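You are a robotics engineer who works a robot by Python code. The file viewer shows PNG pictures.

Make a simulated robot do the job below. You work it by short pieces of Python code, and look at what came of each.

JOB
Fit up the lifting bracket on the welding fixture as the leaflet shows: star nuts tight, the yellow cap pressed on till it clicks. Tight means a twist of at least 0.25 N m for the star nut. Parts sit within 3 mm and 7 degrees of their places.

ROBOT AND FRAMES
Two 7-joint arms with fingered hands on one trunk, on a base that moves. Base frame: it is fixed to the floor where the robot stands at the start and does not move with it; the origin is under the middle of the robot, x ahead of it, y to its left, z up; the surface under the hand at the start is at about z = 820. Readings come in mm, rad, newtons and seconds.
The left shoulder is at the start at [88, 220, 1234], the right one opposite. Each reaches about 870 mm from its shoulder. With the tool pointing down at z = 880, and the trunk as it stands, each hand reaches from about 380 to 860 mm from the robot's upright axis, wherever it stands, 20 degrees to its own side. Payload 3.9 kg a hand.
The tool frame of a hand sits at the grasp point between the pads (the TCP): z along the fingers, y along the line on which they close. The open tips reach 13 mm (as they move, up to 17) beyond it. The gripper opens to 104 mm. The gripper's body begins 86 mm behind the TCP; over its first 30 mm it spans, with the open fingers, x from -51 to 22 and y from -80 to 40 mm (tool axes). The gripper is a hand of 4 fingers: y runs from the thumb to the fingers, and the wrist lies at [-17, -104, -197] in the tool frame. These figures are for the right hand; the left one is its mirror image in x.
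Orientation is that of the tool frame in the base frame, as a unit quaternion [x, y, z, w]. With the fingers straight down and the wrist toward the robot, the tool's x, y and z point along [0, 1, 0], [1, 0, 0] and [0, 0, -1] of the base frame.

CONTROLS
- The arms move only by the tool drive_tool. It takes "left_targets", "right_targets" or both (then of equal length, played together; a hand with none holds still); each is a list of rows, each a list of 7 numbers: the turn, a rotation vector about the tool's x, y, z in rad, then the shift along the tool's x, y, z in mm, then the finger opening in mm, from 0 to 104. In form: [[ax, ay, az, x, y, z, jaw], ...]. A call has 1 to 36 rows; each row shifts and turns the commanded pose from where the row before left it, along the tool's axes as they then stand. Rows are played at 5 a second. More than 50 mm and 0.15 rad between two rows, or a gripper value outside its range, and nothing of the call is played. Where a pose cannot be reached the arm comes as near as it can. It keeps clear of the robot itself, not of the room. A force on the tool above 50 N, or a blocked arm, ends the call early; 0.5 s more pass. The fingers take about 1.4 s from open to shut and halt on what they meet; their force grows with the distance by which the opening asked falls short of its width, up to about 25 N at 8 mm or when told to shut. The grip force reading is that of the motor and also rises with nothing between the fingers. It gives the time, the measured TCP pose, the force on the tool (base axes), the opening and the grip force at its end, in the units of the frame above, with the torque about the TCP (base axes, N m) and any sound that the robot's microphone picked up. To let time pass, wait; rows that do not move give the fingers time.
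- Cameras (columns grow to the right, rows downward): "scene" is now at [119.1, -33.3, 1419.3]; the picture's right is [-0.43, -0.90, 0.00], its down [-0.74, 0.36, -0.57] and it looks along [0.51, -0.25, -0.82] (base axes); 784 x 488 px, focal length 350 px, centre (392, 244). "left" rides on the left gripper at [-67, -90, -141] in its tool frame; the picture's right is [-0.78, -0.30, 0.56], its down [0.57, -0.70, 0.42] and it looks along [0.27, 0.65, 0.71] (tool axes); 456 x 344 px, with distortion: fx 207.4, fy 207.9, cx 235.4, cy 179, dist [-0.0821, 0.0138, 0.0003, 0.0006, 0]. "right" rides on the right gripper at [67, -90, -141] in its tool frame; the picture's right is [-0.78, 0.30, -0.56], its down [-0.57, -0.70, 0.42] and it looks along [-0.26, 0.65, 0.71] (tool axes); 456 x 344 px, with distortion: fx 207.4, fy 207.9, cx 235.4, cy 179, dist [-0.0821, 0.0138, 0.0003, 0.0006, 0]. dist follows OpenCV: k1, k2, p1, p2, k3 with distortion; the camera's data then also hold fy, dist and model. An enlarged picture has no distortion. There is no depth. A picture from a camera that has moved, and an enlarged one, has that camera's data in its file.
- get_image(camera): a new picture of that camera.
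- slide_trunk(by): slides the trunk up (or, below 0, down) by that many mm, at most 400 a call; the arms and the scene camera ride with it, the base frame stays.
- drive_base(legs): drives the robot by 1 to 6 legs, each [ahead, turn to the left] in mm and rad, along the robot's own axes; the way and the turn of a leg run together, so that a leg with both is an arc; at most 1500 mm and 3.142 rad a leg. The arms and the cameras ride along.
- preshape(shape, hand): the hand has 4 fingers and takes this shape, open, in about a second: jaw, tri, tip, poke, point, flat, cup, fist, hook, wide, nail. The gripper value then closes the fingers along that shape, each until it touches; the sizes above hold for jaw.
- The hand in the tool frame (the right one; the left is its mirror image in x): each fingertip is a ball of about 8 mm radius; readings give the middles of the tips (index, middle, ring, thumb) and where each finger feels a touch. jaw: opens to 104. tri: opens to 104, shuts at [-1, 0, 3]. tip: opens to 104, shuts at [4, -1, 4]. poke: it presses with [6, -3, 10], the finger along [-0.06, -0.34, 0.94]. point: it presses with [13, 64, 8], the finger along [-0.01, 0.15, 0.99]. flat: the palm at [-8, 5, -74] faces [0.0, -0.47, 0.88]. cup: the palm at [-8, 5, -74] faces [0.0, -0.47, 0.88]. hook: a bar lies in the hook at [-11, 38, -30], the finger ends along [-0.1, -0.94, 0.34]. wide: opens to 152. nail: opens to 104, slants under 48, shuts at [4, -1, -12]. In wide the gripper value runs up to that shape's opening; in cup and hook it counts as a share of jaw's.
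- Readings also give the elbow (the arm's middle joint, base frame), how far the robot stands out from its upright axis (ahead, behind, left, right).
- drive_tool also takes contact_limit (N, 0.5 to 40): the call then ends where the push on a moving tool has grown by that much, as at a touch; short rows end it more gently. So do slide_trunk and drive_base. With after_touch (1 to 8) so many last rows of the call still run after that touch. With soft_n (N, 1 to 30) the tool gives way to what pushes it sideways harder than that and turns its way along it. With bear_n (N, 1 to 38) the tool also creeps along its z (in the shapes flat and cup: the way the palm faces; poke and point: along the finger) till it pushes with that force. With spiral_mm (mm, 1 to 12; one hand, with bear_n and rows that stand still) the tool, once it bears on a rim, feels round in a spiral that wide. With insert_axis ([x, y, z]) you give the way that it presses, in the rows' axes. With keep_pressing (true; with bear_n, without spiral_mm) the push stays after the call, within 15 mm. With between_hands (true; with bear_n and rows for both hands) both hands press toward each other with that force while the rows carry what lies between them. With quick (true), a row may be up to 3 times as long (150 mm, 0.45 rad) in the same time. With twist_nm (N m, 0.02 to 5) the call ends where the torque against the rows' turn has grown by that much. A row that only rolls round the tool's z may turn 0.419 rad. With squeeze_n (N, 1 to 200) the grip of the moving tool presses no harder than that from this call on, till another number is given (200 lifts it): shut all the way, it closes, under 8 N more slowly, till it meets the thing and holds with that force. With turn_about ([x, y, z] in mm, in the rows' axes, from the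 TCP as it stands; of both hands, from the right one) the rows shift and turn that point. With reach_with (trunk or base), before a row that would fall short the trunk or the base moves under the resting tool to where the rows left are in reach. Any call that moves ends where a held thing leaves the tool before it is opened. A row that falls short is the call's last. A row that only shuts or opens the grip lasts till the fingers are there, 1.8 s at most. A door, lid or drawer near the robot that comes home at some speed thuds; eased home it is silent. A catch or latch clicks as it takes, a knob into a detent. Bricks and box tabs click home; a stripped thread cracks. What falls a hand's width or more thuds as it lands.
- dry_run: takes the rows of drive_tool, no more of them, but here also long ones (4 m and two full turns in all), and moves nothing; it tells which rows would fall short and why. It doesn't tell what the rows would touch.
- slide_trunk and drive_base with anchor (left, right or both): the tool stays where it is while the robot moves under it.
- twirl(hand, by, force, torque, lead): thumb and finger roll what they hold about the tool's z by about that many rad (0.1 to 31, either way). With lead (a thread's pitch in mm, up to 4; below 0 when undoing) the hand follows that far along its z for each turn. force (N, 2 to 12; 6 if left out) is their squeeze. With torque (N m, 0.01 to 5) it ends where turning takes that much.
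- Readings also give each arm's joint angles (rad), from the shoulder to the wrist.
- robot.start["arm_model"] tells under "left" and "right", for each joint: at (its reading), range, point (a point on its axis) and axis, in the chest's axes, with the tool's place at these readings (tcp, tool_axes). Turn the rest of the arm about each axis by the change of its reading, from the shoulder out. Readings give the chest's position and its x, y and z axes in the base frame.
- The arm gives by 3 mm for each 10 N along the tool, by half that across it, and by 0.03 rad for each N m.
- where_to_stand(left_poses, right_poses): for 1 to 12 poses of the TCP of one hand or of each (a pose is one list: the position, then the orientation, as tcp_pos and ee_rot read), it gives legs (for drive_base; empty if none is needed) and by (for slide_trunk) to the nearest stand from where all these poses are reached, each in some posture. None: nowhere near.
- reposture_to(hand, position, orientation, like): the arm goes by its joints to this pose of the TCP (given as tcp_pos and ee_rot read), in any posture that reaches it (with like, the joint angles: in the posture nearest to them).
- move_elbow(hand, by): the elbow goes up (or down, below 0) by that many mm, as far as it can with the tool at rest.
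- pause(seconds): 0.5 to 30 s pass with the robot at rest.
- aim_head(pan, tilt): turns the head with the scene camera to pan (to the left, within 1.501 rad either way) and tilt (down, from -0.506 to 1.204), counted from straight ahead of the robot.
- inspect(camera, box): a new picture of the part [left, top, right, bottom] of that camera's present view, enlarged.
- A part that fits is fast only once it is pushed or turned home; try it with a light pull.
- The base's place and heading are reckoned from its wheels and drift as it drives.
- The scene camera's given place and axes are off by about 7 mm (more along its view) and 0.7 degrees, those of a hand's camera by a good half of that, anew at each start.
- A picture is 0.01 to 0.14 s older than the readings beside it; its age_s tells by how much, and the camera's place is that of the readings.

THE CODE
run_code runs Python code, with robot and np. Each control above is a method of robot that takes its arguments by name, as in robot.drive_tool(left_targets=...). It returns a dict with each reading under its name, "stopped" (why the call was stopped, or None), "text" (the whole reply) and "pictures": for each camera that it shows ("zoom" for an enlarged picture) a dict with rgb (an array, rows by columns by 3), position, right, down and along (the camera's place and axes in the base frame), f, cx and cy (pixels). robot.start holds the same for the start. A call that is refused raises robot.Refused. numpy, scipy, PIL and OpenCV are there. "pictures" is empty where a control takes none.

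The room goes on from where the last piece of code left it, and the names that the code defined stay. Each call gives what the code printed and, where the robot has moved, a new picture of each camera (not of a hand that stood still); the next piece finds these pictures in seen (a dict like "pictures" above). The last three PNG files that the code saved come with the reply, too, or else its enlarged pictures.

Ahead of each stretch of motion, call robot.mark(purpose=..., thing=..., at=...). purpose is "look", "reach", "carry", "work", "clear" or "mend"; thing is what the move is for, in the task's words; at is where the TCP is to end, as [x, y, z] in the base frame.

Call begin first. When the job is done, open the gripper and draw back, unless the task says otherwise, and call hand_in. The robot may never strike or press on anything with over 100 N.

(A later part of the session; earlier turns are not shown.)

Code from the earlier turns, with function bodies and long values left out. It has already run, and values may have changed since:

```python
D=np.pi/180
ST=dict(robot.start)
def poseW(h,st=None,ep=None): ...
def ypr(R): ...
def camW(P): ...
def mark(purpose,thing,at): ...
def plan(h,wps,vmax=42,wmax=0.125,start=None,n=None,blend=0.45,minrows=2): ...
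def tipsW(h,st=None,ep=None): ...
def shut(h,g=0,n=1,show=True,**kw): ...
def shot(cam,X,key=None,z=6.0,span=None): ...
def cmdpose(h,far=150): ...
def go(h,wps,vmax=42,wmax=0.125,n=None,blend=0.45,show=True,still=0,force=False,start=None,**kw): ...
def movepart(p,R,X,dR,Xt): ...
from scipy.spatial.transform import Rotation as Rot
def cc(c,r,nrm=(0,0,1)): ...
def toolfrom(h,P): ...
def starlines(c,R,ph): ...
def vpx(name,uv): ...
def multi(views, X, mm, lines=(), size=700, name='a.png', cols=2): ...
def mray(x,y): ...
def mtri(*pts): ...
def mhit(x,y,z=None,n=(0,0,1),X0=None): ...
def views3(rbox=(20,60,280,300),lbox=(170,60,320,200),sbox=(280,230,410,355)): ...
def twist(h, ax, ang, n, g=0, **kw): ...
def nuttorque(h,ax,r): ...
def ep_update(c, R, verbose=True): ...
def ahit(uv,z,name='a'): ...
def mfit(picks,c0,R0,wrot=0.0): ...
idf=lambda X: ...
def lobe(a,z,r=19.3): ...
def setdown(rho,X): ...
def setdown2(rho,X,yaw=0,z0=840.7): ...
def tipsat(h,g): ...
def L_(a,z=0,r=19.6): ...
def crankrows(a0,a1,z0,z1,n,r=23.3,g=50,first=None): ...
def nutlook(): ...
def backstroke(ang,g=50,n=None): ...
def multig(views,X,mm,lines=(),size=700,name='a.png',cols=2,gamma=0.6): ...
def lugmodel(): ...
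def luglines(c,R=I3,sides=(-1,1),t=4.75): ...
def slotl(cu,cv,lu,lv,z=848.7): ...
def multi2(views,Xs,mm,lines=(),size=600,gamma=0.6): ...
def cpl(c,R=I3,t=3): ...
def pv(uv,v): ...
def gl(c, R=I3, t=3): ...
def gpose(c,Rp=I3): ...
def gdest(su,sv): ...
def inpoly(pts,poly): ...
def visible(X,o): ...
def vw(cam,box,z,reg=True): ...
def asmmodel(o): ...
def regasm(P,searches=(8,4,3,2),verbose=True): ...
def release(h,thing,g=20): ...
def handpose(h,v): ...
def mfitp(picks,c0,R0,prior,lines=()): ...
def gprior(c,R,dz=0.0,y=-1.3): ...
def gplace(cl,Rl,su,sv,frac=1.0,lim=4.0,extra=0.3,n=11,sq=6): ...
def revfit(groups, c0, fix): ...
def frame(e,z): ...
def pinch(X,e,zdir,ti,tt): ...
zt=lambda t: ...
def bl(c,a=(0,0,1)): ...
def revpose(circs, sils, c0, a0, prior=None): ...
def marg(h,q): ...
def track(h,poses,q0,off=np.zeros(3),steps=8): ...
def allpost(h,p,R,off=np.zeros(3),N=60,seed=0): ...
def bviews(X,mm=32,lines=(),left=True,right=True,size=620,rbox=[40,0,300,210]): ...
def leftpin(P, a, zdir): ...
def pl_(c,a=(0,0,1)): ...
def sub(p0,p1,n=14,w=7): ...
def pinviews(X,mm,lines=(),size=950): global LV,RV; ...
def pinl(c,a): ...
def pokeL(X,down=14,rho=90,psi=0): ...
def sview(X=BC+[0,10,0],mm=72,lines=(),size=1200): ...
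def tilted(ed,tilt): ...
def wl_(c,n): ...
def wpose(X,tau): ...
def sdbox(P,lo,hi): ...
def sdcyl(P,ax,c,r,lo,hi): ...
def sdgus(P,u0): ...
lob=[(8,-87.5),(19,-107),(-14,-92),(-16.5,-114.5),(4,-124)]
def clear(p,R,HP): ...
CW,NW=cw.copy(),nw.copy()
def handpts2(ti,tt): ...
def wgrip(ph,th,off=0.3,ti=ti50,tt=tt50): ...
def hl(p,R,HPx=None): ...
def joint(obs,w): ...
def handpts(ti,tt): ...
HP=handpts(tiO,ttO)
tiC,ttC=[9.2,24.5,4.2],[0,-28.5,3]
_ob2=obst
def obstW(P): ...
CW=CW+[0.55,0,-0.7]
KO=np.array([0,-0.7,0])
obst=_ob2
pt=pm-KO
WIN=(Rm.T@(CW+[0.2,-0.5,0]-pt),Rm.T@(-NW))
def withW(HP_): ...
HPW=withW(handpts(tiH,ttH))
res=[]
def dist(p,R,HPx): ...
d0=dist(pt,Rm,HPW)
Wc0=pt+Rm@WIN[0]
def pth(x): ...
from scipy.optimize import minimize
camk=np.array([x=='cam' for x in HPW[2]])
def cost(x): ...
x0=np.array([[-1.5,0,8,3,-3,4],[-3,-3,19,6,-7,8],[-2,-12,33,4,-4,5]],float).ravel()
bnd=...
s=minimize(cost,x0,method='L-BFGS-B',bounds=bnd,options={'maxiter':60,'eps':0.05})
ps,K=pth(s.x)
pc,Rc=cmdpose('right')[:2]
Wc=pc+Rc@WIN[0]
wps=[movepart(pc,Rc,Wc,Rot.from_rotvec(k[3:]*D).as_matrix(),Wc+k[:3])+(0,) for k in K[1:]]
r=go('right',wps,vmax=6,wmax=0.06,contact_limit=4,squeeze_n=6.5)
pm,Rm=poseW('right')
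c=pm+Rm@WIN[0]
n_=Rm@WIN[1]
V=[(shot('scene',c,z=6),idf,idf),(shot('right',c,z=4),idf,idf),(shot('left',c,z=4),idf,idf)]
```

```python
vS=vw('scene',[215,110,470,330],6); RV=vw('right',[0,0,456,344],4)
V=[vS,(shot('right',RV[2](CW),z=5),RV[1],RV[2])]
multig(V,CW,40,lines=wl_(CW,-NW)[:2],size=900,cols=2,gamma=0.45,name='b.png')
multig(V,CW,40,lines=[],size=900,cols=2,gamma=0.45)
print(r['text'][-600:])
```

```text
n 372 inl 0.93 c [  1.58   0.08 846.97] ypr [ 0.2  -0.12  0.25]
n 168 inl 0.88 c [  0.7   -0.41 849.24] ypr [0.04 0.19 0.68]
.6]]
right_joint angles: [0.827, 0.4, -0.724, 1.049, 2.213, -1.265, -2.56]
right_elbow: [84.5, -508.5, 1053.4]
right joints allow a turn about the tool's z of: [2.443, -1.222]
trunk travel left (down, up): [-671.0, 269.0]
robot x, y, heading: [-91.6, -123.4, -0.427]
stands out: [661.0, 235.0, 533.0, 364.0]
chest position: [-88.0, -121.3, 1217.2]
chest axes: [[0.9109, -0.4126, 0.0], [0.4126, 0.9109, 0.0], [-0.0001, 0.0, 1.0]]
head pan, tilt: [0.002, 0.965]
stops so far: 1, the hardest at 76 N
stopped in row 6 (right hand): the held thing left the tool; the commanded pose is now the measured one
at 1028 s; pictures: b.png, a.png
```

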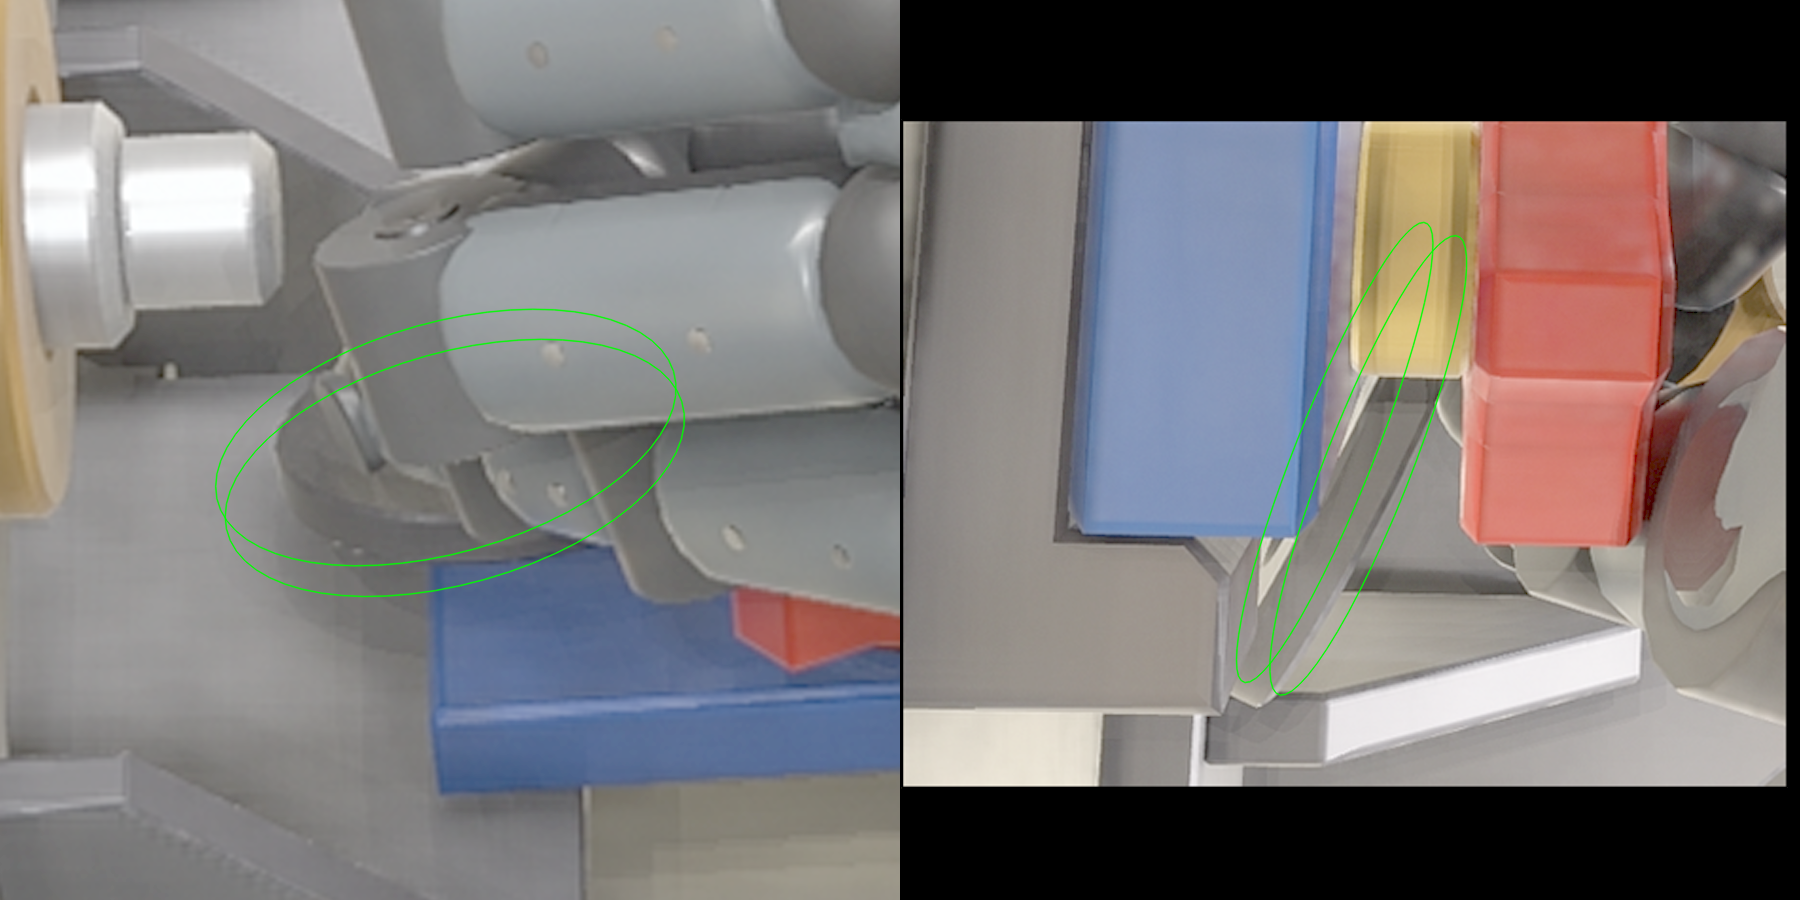

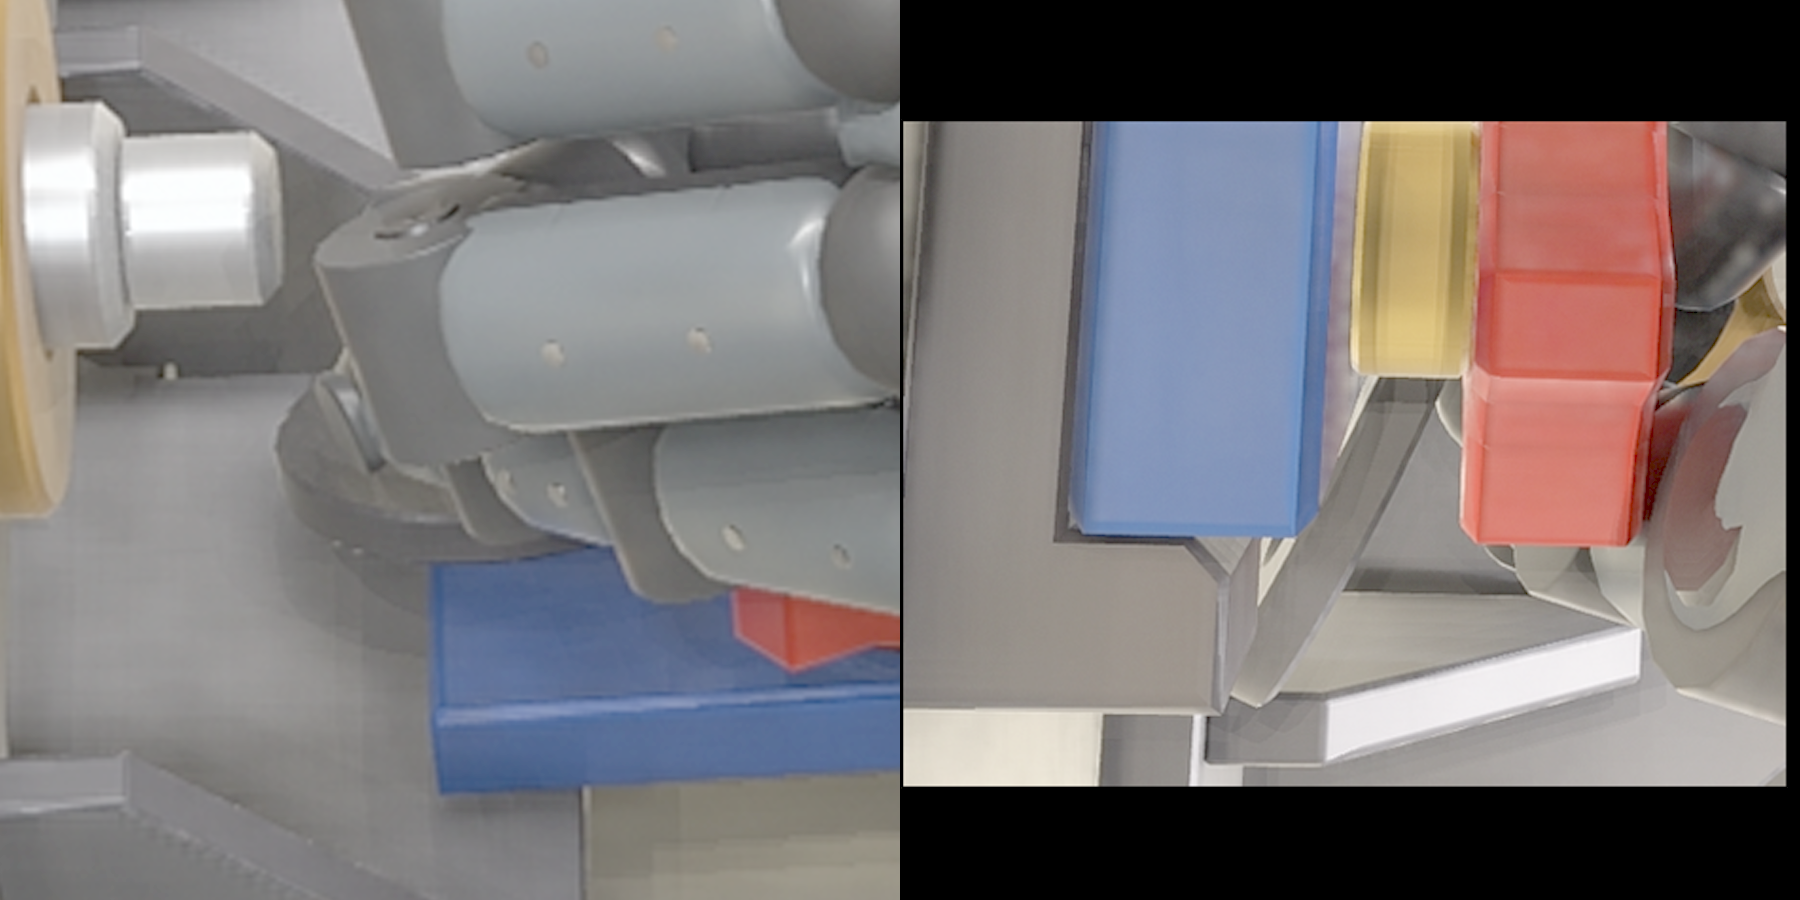

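```python
pc,Rc=cmdpose('right')[:2]
HPc=handpts([8,12,3],[0,-15,2])
wps=[(pc+[-1,-10,14],Rc,22),(np.array([16,-112,925.]),wgrip(141,68,0.2,tiC,ttC)[1],48)]
ps=plan('right',wps,vmax=10,start=(pc,Rc)); print([clear(p_-KO,R_,handpts([8+g/25,g/2+6.5,4],[0,-g/2-9,2.5]))[0] for p_,R_,g in ps])
mark('mend','washer',wps[-1][0])
r=go('right',wps,vmax=10,wmax=0.08,contact_limit=4,still=1)
vS=vw('scene',[215,110,470,330],6); RV=vw('right',[0,0,456,344],4)
Xw=CW+[2,-5,-1]
V=[vS,(shot('right',RV[2](Xw),z=6),RV[1],RV[2])]
multig(V,Xw,40,lines=[],size=950,cols=2,gamma=0.45)
```

```text
[(-3.4, 'nut', 'thb'), (-1.5, 'nut', 'thb'), (2.2, 'nut', 'thb'), (7.5, 'stub', 'iD'), (7.9, 'stub', 'idx'), (12.0, 'stub', 'idx'), (17.1, 'stub', 'iN'), (23.1, 'stub', 'iN'), (27.1, 'stub', 'iN'), (29.2, 'stub', 'iN')]
t 1031.5 stopped: None
right W [  11.51 -116.04  926.2 ] yaw/tilt [117.33 -43.27 -24.39] F [ 0.35 -0.08 -0.9 ] T [0.   0.02 0.  ] gap 47.2 grip 0.1
   tips [[9.6, 29.6, 3.8], [-10.8, -3.3, -44.9], [-30.0, -6.2, -54.1], [-0.1, -31.7, 3.0]] q [0.838, 0.67, -0.791, 1.41, 2.178, -1.112, -2.133]
   >> right joints allow a turn about the tool's z of: [2.094, -6.283]
   >> stops so far: 1, the hardest at 76 N
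n 386 inl 0.94 c [  1.5    0.22 846.93] ypr [ 0.23 -0.12  0.25]
n 199 inl 0.98 c [ -0.79  -1.07 848.64] ypr [-0.01  0.02  0.06]
at 1031 s; pictures: scene, right, a.png
```

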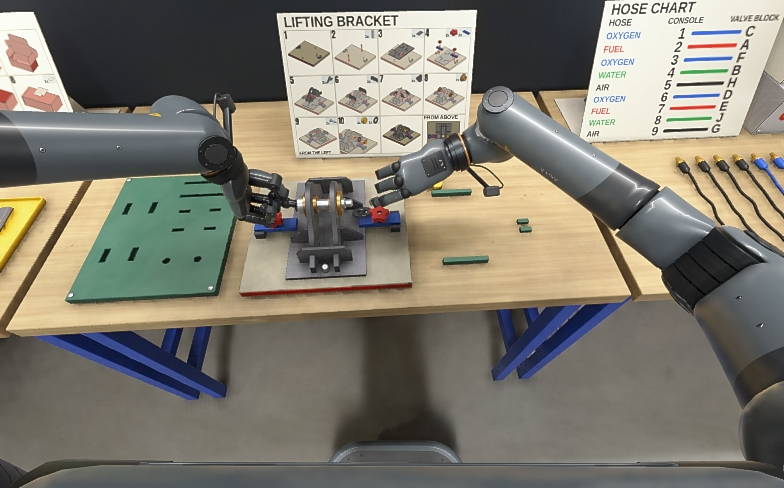

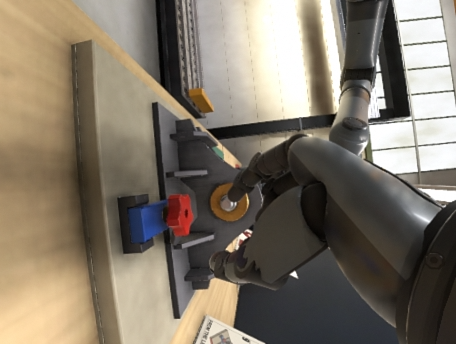

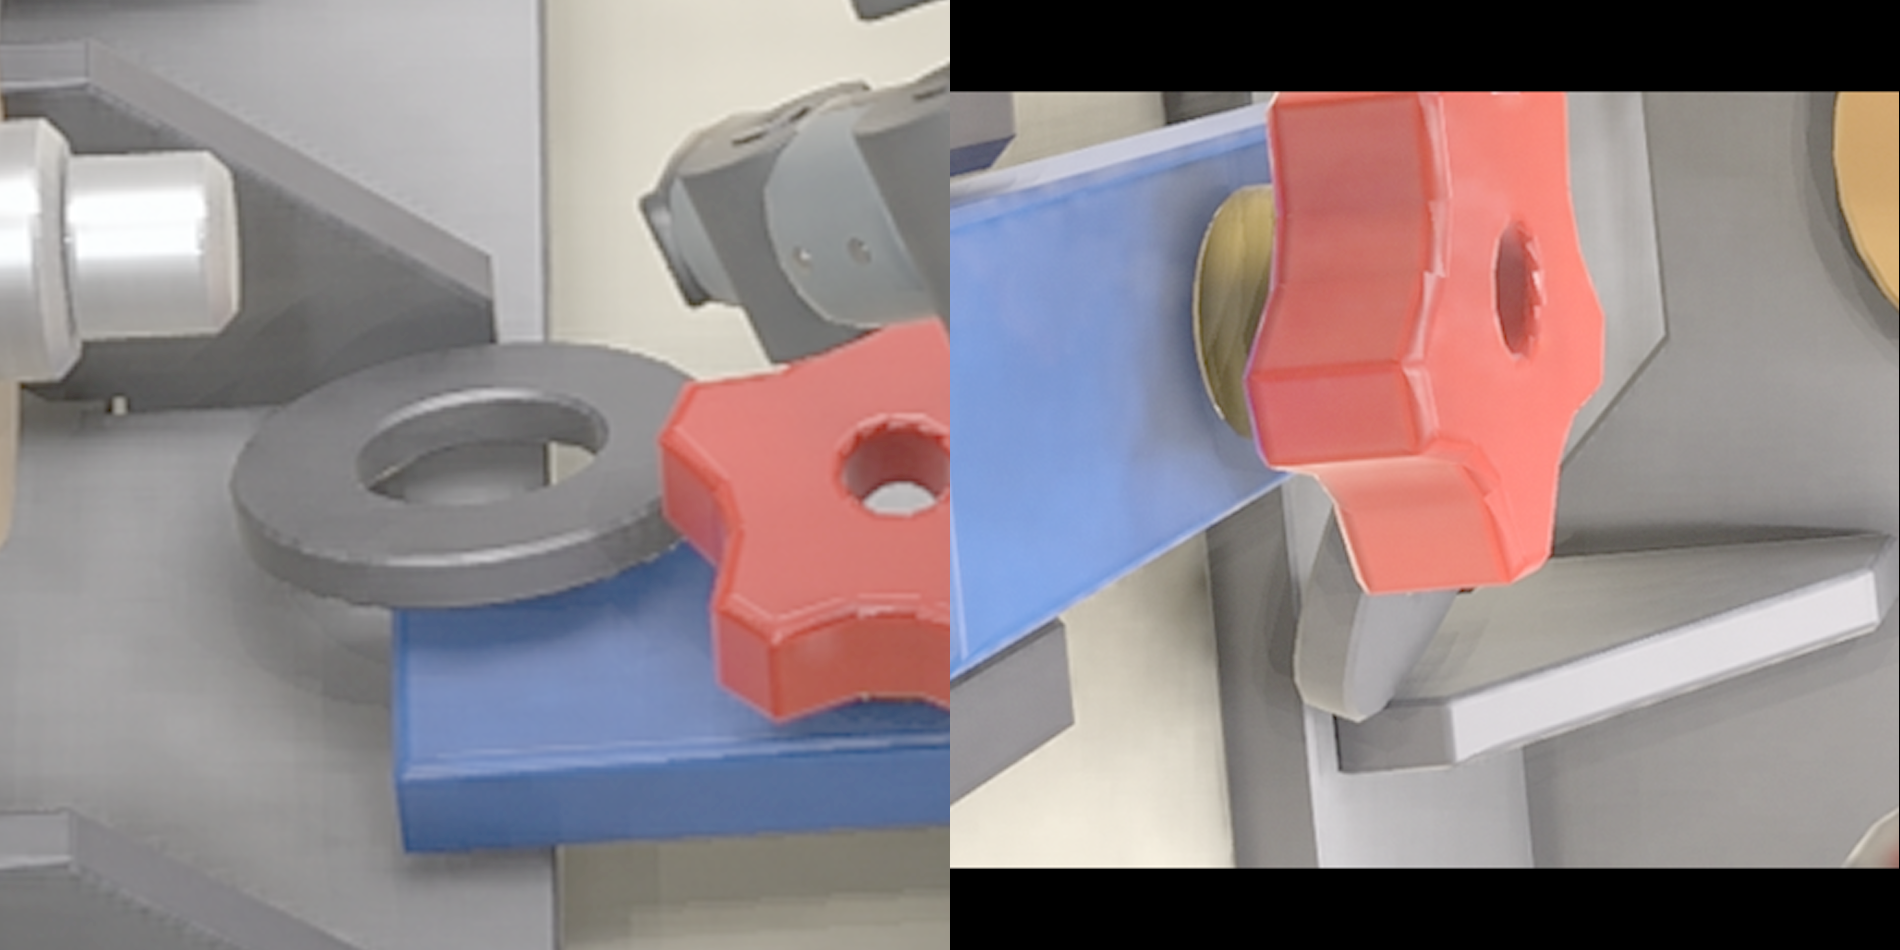

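```python
tS=[(240,505),(290,545),(400,563),(520,555),(640,518)]; oS=[(233,480),(270,415),(360,370),(460,346),(580,344),(670,366)]; bS_=[(250,555),(330,595),(430,606),(550,593),(660,556)]
iS=[(357,465),(410,412),(500,389),(600,415),(570,478),(470,503),(390,500)]
bR_=[(1296,660),(1302,600),(1325,525),(1300,695)]; tR=[(1345,680),(1352,630),(1365,597)]; oR=[(1362,718),(1410,675),(1452,600)]
cw,nw=revpose([(20.5,2,tS+tR),(21,1.5,oS+oR),(21,-1.5,bS_+bR_),(11,2,iS)],[],Xw,(0.45,0,0.9))
print('low point',cw-2*nw+21*(np.cross(nw,np.cross(nw,[0,0,1]))/np.linalg.norm(np.cross(nw,[0,0,1]))))
CW,NW=cw.copy(),nw.copy()
multig(V,Xw,40,lines=wl_(CW,-NW),size=700,cols=2,gamma=0.45)
lobe_pts=[mtri((662,440),(1432,455)) ]
obst=obstW
tiC,ttC=[9.4,26,4.2],[0,-29.5,3]
res=[]
for ph in range(100,172,4):
    for th in range(30,96,4):
        p,R=wgrip(ph,th,0,tiC,ttC); cl=[x for x in clear(p,R,HP) if x[1]!='washer']; res.append((cl[0][0],ph,th,cl[:5],ypr(R).round()))
res.sort(key=lambda x:-x[0])
for x in res[:12]: print(x)
res=[]
for ph in range(-90,-10,4):
    for th in range(-70,20,4):
        p,R=wgrip(ph,th,0,tiC,ttC); cl=[x for x in clear(p,R,HP) if x[1]!='washer']; res.append((cl[0][0],ph,th,cl[:5],ypr(R).round()))
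res.sort(key=lambda x:-x[0])
for x in res[:5]: print(x)
```

```text
c [ 18.9 -70.3 859.9] a [0.4  0.05 0.92] rms 0.28 max 0.64
low point [ 37.23 -68.09 849.64]
Traceback (most recent call last):
  File "code362", line 8, in <module>
    lobe_pts=[mtri((662,440),(1432,455)) ]
              ~~~~^^^^^^^^^^^^^^^^^^^^^^
  File "code144", line 18, in mtri
    o,d=mray(x,y); M=np.eye(3)-np.outer(d,d); A_+=M; b_+=M@o; rs.append((M,o))
        ~~~~^^^^^
  File "code144", line 10, in mray
    size,cols=MV[-1]; k=int(y//size)*cols+int(x//size); (P_,b,sc),f,fi=MV[k]
                                                        ^^^^^^^^^^^^^^
ValueError: not enough values to unpack (expected 3, got 2)
at 1031 s; pictures: a.png
```

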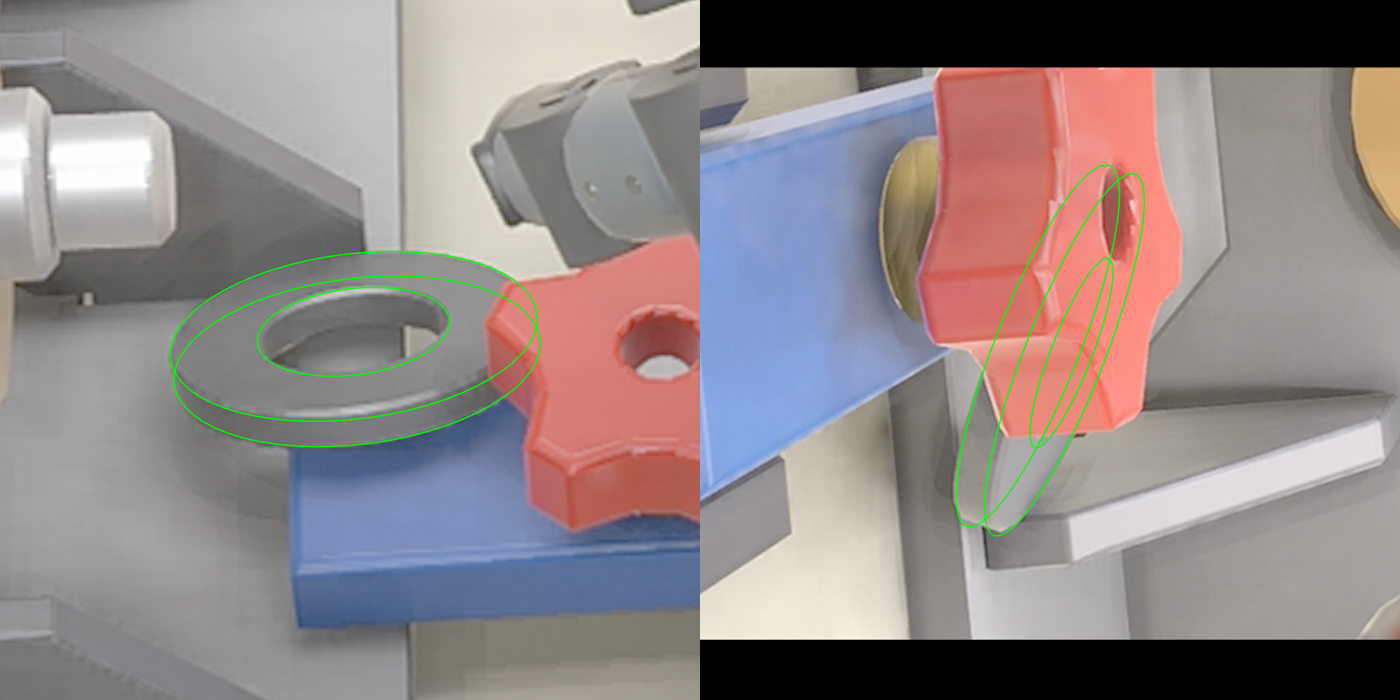

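```python
obst=obstW
tiC,ttC=[9.4,26,4.2],[0,-29.5,3]
res=[]
for ph in range(100,172,4):
    for th in range(30,96,4):
        p,R=wgrip(ph,th,0,tiC,ttC); cl=[x for x in clear(p,R,HP) if x[1]!='washer']; res.append((cl[0][0],ph,th,cl[:5],ypr(R).round()))
res.sort(key=lambda x:-x[0])
for x in res[:12]: print(x)
res=[]
for ph in range(-90,-10,4):
    for th in range(-70,20,4):
        p,R=wgrip(ph,th,0,tiC,ttC); cl=[x for x in clear(p,R,HP) if x[1]!='washer']; res.append((cl[0][0],ph,th,cl[:5],ypr(R).round()))
res.sort(key=lambda x:-x[0])
for x in res[:5]: print(x)
```

```text
(1.8, 140, 66, [(1.8, 'fix', 'thb'), (2.1, 'stub', 'mP'), (3.9, 'nut', 'mD'), (6.1, 'clamp', 'iD'), (7.7, 'plate', 'thb')], array([110., -41., -34.]))
(1.7, 140, 70, [(1.7, 'fix', 'thb'), (2.1, 'nut', 'mD'), (4.2, 'stub', 'mP'), (5.3, 'clamp', 'iD'), (7.7, 'plate', 'thb')], array([107., -45., -37.]))
(1.6, 136, 70, [(1.6, 'nut', 'mD'), (1.9, 'stub', 'mP'), (2.4, 'fix', 'thb'), (5.0, 'clamp', 'tM'), (9.4, 'plate', 'thb')], array([105., -44., -34.]))
(1.2, 144, 62, [(1.2, 'fix', 'thb'), (2.0, 'stub', 'mP'), (5.8, 'clamp', 'idx'), (5.9, 'plate', 'thb'), (6.4, 'nut', 'mD')], array([115., -39., -33.]))
(1.2, 144, 66, [(1.2, 'fix', 'thb'), (4.3, 'stub', 'mP'), (4.6, 'nut', 'mD'), (5.8, 'clamp', 'idx'), (5.9, 'plate', 'thb')], array([112., -42., -36.]))
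(1.1, 144, 70, [(1.1, 'fix', 'thb'), (3.1, 'nut', 'mD'), (5.4, 'clamp', 'iD'), (5.8, 'plate', 'thb'), (6.6, 'stub', 'mP')], array([109., -45., -39.]))
(0.7, 148, 58, [(0.7, 'fix', 'thb'), (1.9, 'stub', 'mP'), (4.0, 'plate', 'thb'), (4.8, 'clamp', 'idx'), (7.1, 'gF', 'thb')], array([120., -36., -33.]))
(0.6, 140, 74, [(0.6, 'nut', 'mD'), (1.4, 'fix', 'tI'), (3.8, 'clamp', 'tM'), (3.9, 'tab', 'cam'), (6.3, 'stub', 'mP')], array([104., -48., -40.]))
(0.6, 148, 62, [(0.6, 'fix', 'thb'), (4.0, 'plate', 'thb'), (4.2, 'stub', 'mP'), (4.8, 'clamp', 'idx'), (7.1, 'gF', 'thb')], array([118., -39., -35.]))
(0.6, 148, 66, [(0.6, 'fix', 'thb'), (4.0, 'plate', 'thb'), (4.8, 'clamp', 'idx'), (5.6, 'nut', 'mD'), (6.6, 'stub', 'mP')], array([115., -42., -38.]))
(0.4, 148, 70, [(0.4, 'fix', 'tI'), (3.6, 'nut', 'mD'), (4.0, 'plate', 'thb'), (4.8, 'clamp', 'idx'), (5.1, 'tab', 'cam')], array([111., -45., -41.]))
(0.2, 152, 54, [(0.2, 'fix', 'thb'), (1.7, 'stub', 'mP'), (2.2, 'plate', 'thb'), (3.9, 'clamp', 'idx'), (5.3, 'gF', 'thb')], array([125., -33., -33.]))
(-2.1, -22, -26, [(-2.1, 'fix', 'iN'), (-1.6, 'nut', 'rD'), (-1.4, 'stub', 'tM'), (-1.2, 'plate', 'idx'), (2.6, 'gF', 'idx')], array([-37.,  10.,  22.]))
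(-3.1, -22, -22, [(-3.1, 'stub', 'tM'), (-2.2, 'fix', 'iN'), (-1.2, 'plate', 'idx'), (0.5, 'nut', 'mD'), (2.6, 'gF', 'idx')], array([-35.,   7.,  21.]))
(-3.3, -18, -26, [(-3.3, 'plate', 'idx'), (-2.5, 'fix', 'iN'), (-1.1, 'nut', 'rD'), (1.0, 'gF', 'idx'), (1.4, 'stub', 'tM')], array([-33.,  11.,  23.]))
(-3.3, -18, -22, [(-3.3, 'plate', 'idx'), (-2.6, 'fix', 'iN'), (-1.2, 'stub', 'tM'), (0.8, 'nut', 'rD'), (1.0, 'gF', 'idx')], array([-32.,   8.,  22.]))
(-3.3, -18, -18, [(-3.3, 'plate', 'idx'), (-2.7, 'stub', 'tM'), (-2.6, 'fix', 'iN'), (1.0, 'gF', 'idx'), (2.8, 'nut', 'mD')], array([-30.,   4.,  22.]))
at 1031 s; pictures: none, as the robot has not moved
```

```python
obst=obstW
pG,RG=wgrip(141,66,0,tiC,ttC); print(pG,ypr(RG),clear(pG,RG,HP)[:7])
res=[]
for az in range(200,340,10):
    for el in range(10,81,10):
        d=np.array([np.cos(az*D)*np.cos(el*D),np.sin(az*D)*np.cos(el*D),np.sin(el*D)])
        cs=[clear(pG+d*s,RG,HP)[0] for s in (2,4,7,10,14,18,24,30,40,50)]; res.append((min(cs)[0],sum(min(c_[0],5) for c_ in cs),az,el,[c_[0] for c_ in cs],min(cs)))
res.sort(key=lambda x:(-x[0],-x[1]))
for x in res[:5]: print(x)
# way out with the washer; the nut's star is only above z=868.5
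def obst3(P):
    O=_ob2(P); O['nut']=np.min([sdcyl(P,2,[0,-105],8,840,880.7),sdcyl(P,2,[0,-105],14.5,868.5,880.7)]+[sdcyl(P,2,np.array([0,-105])+(np.array(l)-[0,-105])*0.8,4.5,868.5,880.7) for l in lob],axis=0); return O
obst=obst3
WIN=(RG.T@(CW-pG),RG.T@(-NW)); print(WIN)
HPW=withW(handpts(tiC,ttC)); pt,Rm=pG,RG; d0=dist(pt,Rm,HPW); Wc0=CW.copy(); camk=np.array([x=='cam' for x in HPW[2]]); print(clear(pt,Rm,HPW)[:6])
wk=np.array([x=='W' for x in HPW[2]])
def cost(x):
    ps,K=pth(x); c=0
    for j,(p_,R_) in enumerate(ps):
        d=dist(p_,R_,HPW); s_=np.linalg.norm(p_-pt); want=np.minimum(3,np.maximum(d0,0)+0.25*s_); want[camk]=9
        c+=np.sum((1+3*wk)*np.maximum(want-d,0)**2)
    return c+0.002*np.sum(np.diff(K,axis=0)**2)+0.02*np.sum(K[:,3:]**2)
x0=np.array([[0,1.5,6,0,0,0],[2,1,19,0,0,0],[3,-12,33,0,0,0]],float).ravel()
bnd=[(-10,10),(-10,10),(4,8)]+[(-6,6)]*3+[(-12,12),(-20,10),(14,24)]+[(-12,12)]*3+[(-15,15),(-30,5),(28,38)]+[(-12,12)]*3
s=minimize(cost,x0,method='L-BFGS-B',bounds=bnd,options={'maxiter':60,'eps':0.05}); ps,K=pth(s.x); print(s.fun,K)
print([clear(p_,R_,HPW)[0] for p_,R_ in ps]); HW_=(HPW[0][wk],HPW[1][wk],['W']*wk.sum()); print([clear(p_,R_,HW_)[0][:2] for p_,R_ in ps])
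```

```text
[ 19.97 -70.53 865.99] [110.75 -41.55 -34.31] [(1.6, 'fix', 'thb'), (2.6, 'stub', 'mP'), (3.1, 'washer', 'thb'), (4.1, 'nut', 'mD'), (6.1, 'clamp', 'iD'), (7.3, 'plate', 'thb'), (10.2, 'gF', 'thb')]
(3.3, 45.8, 270, 60, [3.3, 3.5, 4.0, 5.0, 7.0, 8.9, 7.1, 7.5, 8.6, 12.7], (3.3, 'fix', 'thb'))
(3.2, 44.7, 280, 60, [3.3, 3.2, 3.6, 4.6, 6.5, 7.8, 6.1, 6.9, 8.1, 12.3], (3.2, 'washer', 'idx'))
(3.1, 44.7, 260, 50, [3.1, 3.4, 3.7, 4.5, 6.1, 8.1, 11.3, 11.4, 11.8, 15.2], (3.1, 'fix', 'thb'))
(3.1, 44.7, 260, 60, [3.1, 3.2, 3.7, 4.7, 6.7, 8.6, 8.2, 8.0, 8.8, 12.5], (3.1, 'washer', 'thb'))
(3.1, 44.5, 250, 50, [3.1, 3.2, 3.7, 4.5, 6.2, 8.2, 8.7, 8.0, 7.3, 10.5], (3.1, 'fix', 'thb'))
(array([ 4.7 , -1.75,  3.6 ]), array([ 0.9 , -0.16,  0.41]))
[(-1.3, 'gF', 'W'), (-0.1, 'clamp', 'W'), (1.6, 'plate', 'W'), (1.8, 'nut', 'W'), (2.6, 'stub', 'mP'), (3.0, 'fix', 'thb')]
52.85983653396109 [[  0.     0.     0.     0.     0.     0.  ]
 [ -3.01   4.99   8.     5.13   6.    -2.87]
 [ -3.77   6.08  24.    -0.97  -0.42   9.75]
 [ -0.86 -15.96  32.07  -0.09   0.03   0.36]
 [  0.   -32.    52.    -0.09   0.03   0.36]]
[(-0.3, 'gF', 'W'), (0.7, 'gF', 'W'), (1.3, 'nut', 'W'), (1.0, 'plate', 'tN'), (1.5, 'gF', 'thb'), (2.5, 'gF', 'tN'), (3.4, 'gF', 'W'), (4.3, 'stub', 'idx'), (3.5, 'stub', 'idx'), (3.6, 'stub', 'idx'), (5.1, 'stub', 'idx'), (8.1, 'stub', 'idx'), (11.2, 'stub', 'idx'), (14.4, 'stub', 'iN'), (18.4, 'stub', 'iN'), (22.4, 'stub', 'iN')]
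[(-0.3, 'gF'), (0.7, 'gF'), (1.3, 'nut'), (2.1, 'nut'), (2.4, 'nut'), (2.8, 'nut'), (3.4, 'gF'), (4.8, 'gF'), (7.2, 'nut'), (8.3, 'nut'), (8.3, 'nut'), (9.0, 'nut'), (13.3, 'nut'), (17.6, 'nut'), (22.1, 'nut'), (26.5, 'nut')]
at 1031 s; pictures: none, as the robot has not moved
```

```python
KO=np.array([-0.5,-0.9,0.2])
obst=obstW
wps=[(pG+KO+[-2,-20,30],RG,48),(pG+KO,RG,48)]
mark('mend','washer',pG)
r=go('right',wps,vmax=9,contact_limit=3,still=1)
tw=tipsW('right')[[0,3]]-KO; e=(tw[0]-tw[1])/np.linalg.norm(tw[0]-tw[1]); e=e-(e@NW)*NW; e/=np.linalg.norm(e); FW=np.array([e,np.cross(NW,e),NW]).T; print((tw-CW)@FW)
vS=vw('scene',[215,110,470,330],6); RV=vw('right',[0,0,456,344],4)
V=[vS,(shot('right',RV[2](CW),z=4),RV[1],RV[2])]
def balls(V):
    return [cc(x,8,(x-np.array(camW(v[0])['position']))/np.linalg.norm(x-np.array(camW(v[0])['position']))) for x in tw for v in V]
multig(V,CW,48,lines=wl_(CW,-NW)[:2]+balls(V[:1]),size=950,cols=2,gamma=0.5)
```

```text
t 1035.0 stopped: None
right W [ 18.65 -71.   866.2 ] yaw/tilt [110.94 -41.41 -34.33] F [-0.47 -0.18  0.7 ] T [-0.02  0.05 -0.02] gap 47.3 grip 0.1
   tips [[9.6, 29.6, 3.8], [-10.8, -3.3, -44.9], [-30.0, -6.2, -54.1], [-0.1, -31.7, 3.0]] q [0.846, 0.417, -0.775, 1.044, 2.213, -1.192, -2.309]
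   >> right joints allow a turn about the tool's z of: [2.094, -1.571]
   >> stops so far: 1, the hardest at 76 N
[[ 32.61   0.28   0.28]
 [-29.45   0.28  -0.58]]
n 373 inl 0.92 c [  1.23   0.01 847.28] ypr [ 0.2  -0.12  0.25]
n 163 inl 0.92 c [ -0.75  -1.84 849.  ] ypr [-0.04  0.02  0.04]
at 1035 s; pictures: scene, right, a.png
```

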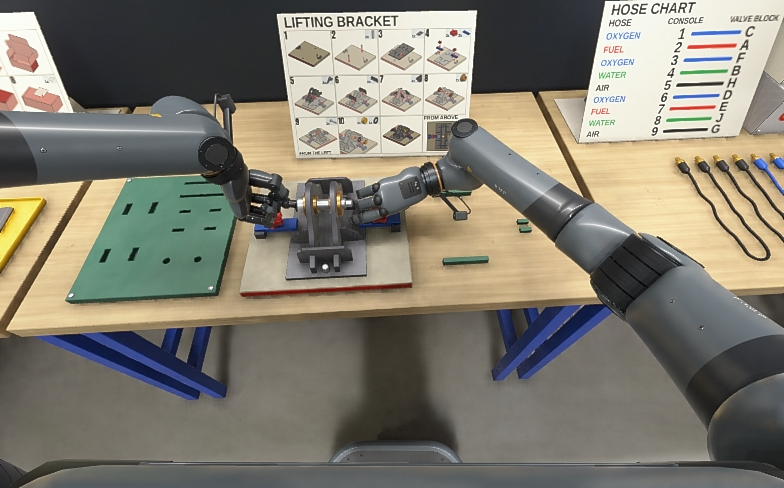

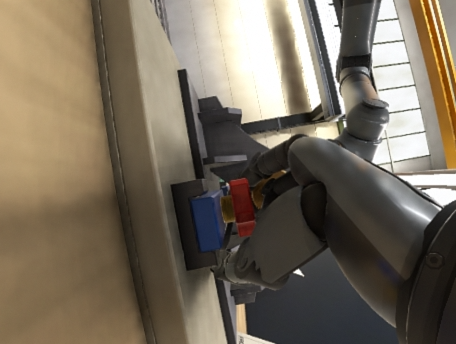

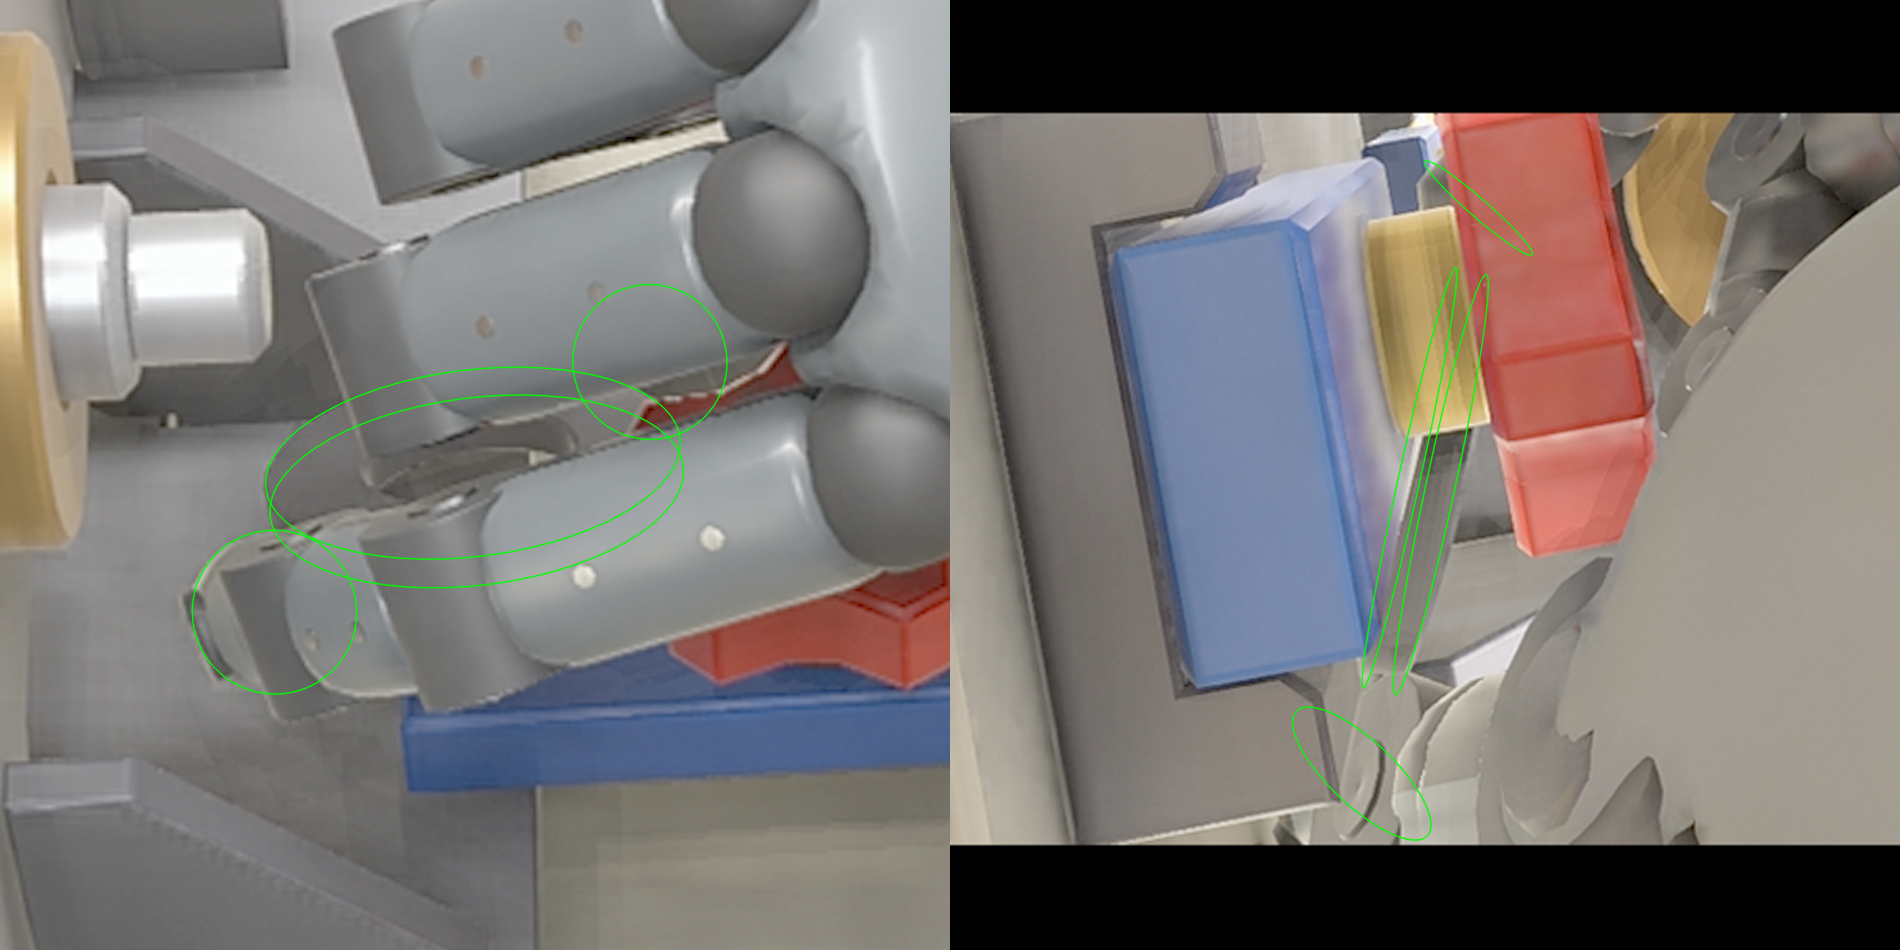

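```python
r=shut('right',0,n=5,squeeze_n=3.5)
pm,Rm=poseW('right'); tw=tipsW('right')[[0,3]]-KO; print((tw-CW)@FW)
tc=np.array([pm-KO+Rm@x for x in ST['right_touch'] if x is not None]); print((tc-CW)@FW)
vS=vw('scene',[215,110,470,330],6)
V=[vS,(shot('right',RV[2](CW),z=4),RV[1],RV[2])]
multig(V,CW,40,lines=wl_(CW,-NW)[:2],size=800,cols=2,gamma=0.5)
```

```text
t 1036.8 stopped: None
right W [ 18.93 -70.89 866.2 ] yaw/tilt [110.94 -41.41 -34.33] F [-0.09 -0.04  0.6 ] T [-0.03 -0.01  0.  ] gap 32.2 grip 3.8
   tips [[8.6, 21.5, 3.5], [-11.1, -3.5, -51.9], [-30.8, -6.0, -60.0], [1.1, -23.2, 3.3]] q [0.848, 0.415, -0.775, 1.042, 2.211, -1.192, -2.309]
   >> left_mean force: [0.31, 0.28, 0.04]
   >> right_mean force: [-0.32, -0.06, 0.28]
   >> right_touch: [[7.7, 18.6, 4.4], -, -, [0.9, -21.5, 2.4]]
   >> right joints allow a turn about the tool's z of: [2.094, -1.571]
   >> stops so far: 1, the hardest at 76 N
[[ 24.31   0.34   0.11]
 [-21.01  -0.19  -0.29]]
[[ 21.32  -0.7    0.08]
 [-19.38   0.46   0.53]]
n 375 inl 0.91 c [  1.41   0.05 847.  ] ypr [ 0.21 -0.13  0.25]
at 1037 s; pictures: scene, right, a.png
```

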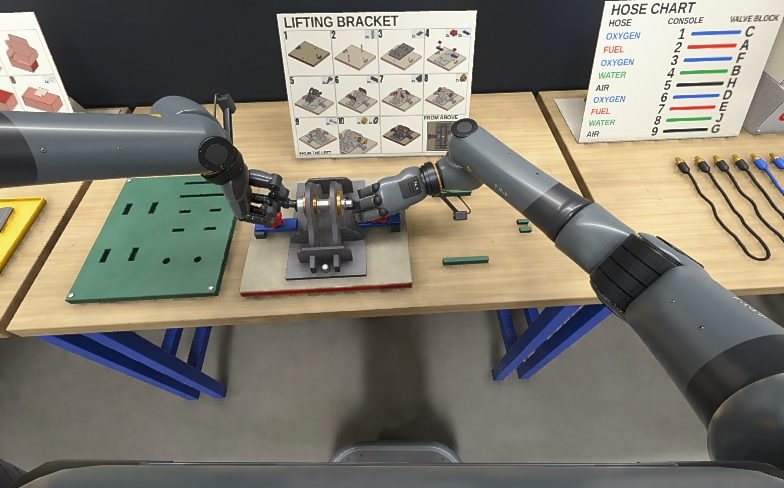

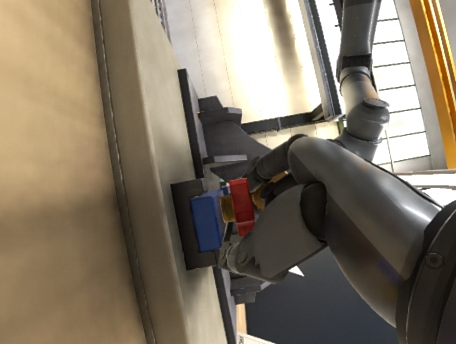

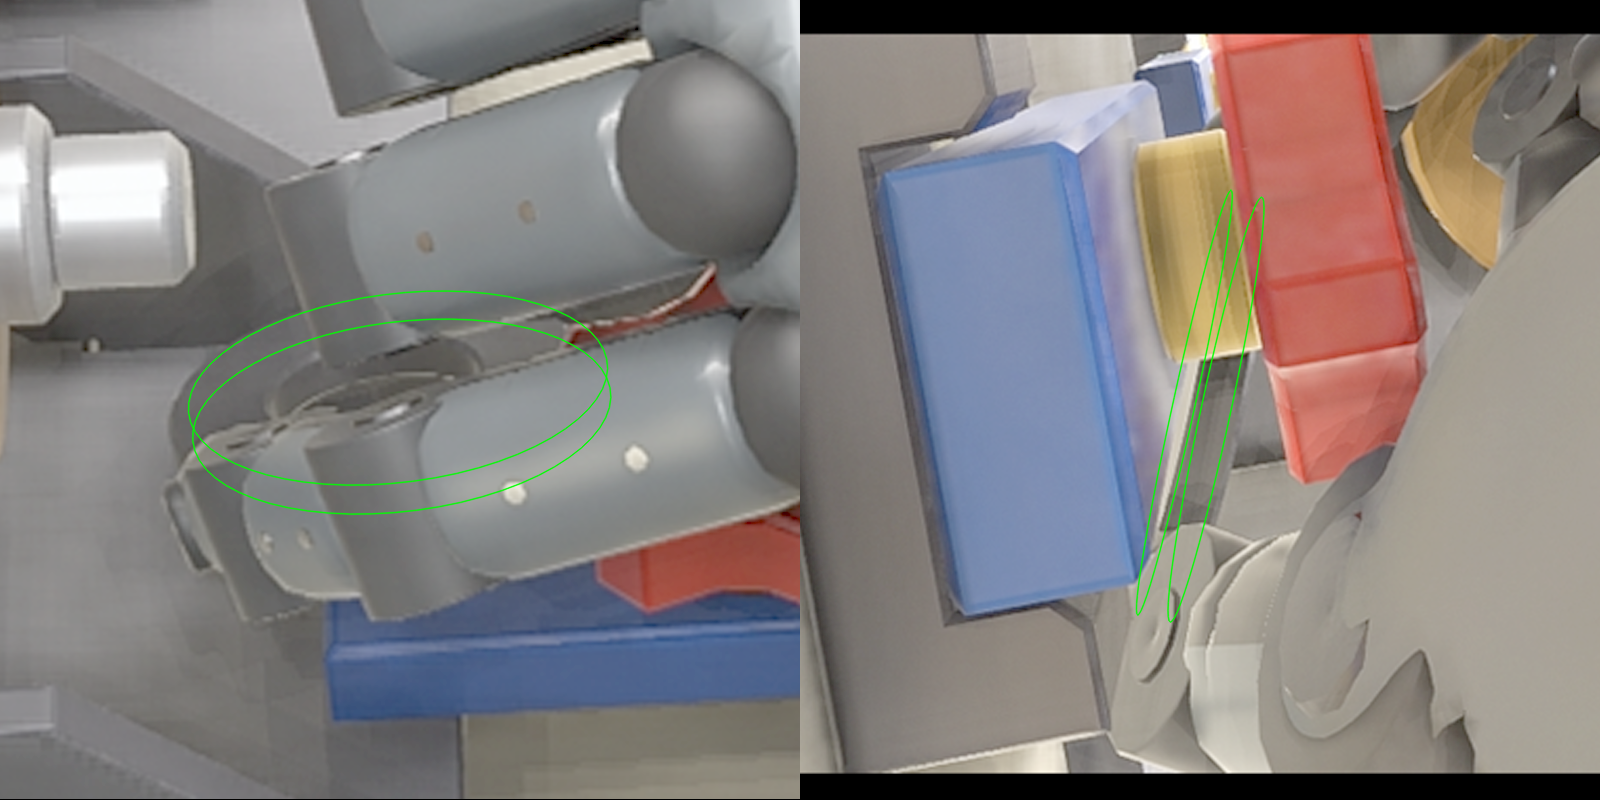

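```python
obst=obst3
pm,Rm=poseW('right'); pt=pm-KO; tiH,ttH=np.array(ST['right_fingertips'])[[0,3]]
Wc0=CW+FW@[1.8,0,0.3]; WIN=(Rm.T@(Wc0-pt),Rm.T@(-NW)); print(WIN)
HPW=withW(handpts(tiH+[0,3,0],ttH-[0,3,0])); wk=np.array([x=='W' for x in HPW[2]]); HW_=(HPW[0][wk],HPW[1][wk],['W']*wk.sum())
KK=np.array([[-1,1.5,7,0,0,0],[-1.5,2,15,0,0,3],[-1,0,23,0,0,5],[0,-14,33,0,0,2],[0,-30,50,0,0,0]],float)
def mk(p,R,W_,k): return movepart(p,R,W_,Rot.from_rotvec(k[3:]*D).as_matrix(),W_+k[:3])
for k in KK: q_=mk(pt,Rm,Wc0,k); print(k,clear(*q_,HPW)[:2],clear(*q_,HW_)[0])
pc,Rc=cmdpose('right')[:2]; WcC=pc+Rc@WIN[0]; PC0,RC0=pc,Rc
r=go('right',[mk(pc,Rc,WcC,KK[0])+(0,)],n=4,contact_limit=3)
pm,Rm=poseW('right'); c=pm-KO+Rm@WIN[0]; n_=Rm@WIN[1]
vS=vw('scene',[215,110,470,330],6); RV=vw('right',[0,0,456,344],4)
V=[vS,(shot('right',RV[2](CW),z=4),RV[1],RV[2])]
multig(V,c,40,lines=wl_(c,n_)[:2],size=800,cols=2,gamma=0.5)
```

```text
(array([ 4.49, -0.64,  3.31]), array([ 0.9 , -0.16,  0.41]))
[-1.   1.5  7.   0.   0.   0. ] [(0.6, 'nut', 'W'), (0.6, 'stub', 'mP')] (0.6, 'nut', 'W')
[-1.5  2.  15.   0.   0.   3. ] [(1.1, 'nut', 'W'), (2.2, 'gF', 'W')] (1.1, 'nut', 'W')
[-1.  0. 23.  0.  0.  5.] [(3.3, 'stub', 'iD'), (3.9, 'nut', 'tI')] (5.0, 'nut', 'W')
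[  0. -14.  33.   0.   0.   2.] [(7.0, 'stub', 'idx'), (8.9, 'nut', 'tI')] (11.1, 'nut', 'W')
[  0. -30.  50.   0.   0.   0.] [(20.2, 'nut', 'thb'), (21.1, 'stub', 'iN')] (25.1, 'nut', 'W')
t 1038.1 stopped: None
right W [ 18.46 -68.28 873.  ] yaw/tilt [110.94 -41.41 -34.33] F [ 0.17 -0.15  0.7 ] T [ 0.01 -0.02 -0.02] gap 31.4 grip 3.4
   tips [[8.6, 21.5, 3.5], [-11.1, -3.5, -51.9], [-30.8, -6.0, -60.0], [1.1, -23.2, 3.3]] q [0.846, 0.429, -0.775, 1.082, 2.21, -1.178, -2.283]
   >> right_touch: [[7.7, 18.9, 4.7], -, -, [-0.6, -20.0, 3.1]]
   >> right joints allow a turn about the tool's z of: [2.094, -1.745]
   >> stops so far: 1, the hardest at 76 N
n 369 inl 0.92 c [  1.35   0.12 847.18] ypr [ 0.19 -0.15  0.25]
n 154 inl 1.00 c [ -0.24  -0.56 848.48] ypr [-0.02 -0.01  0.06]
at 1038 s; pictures: scene, right, a.png
```

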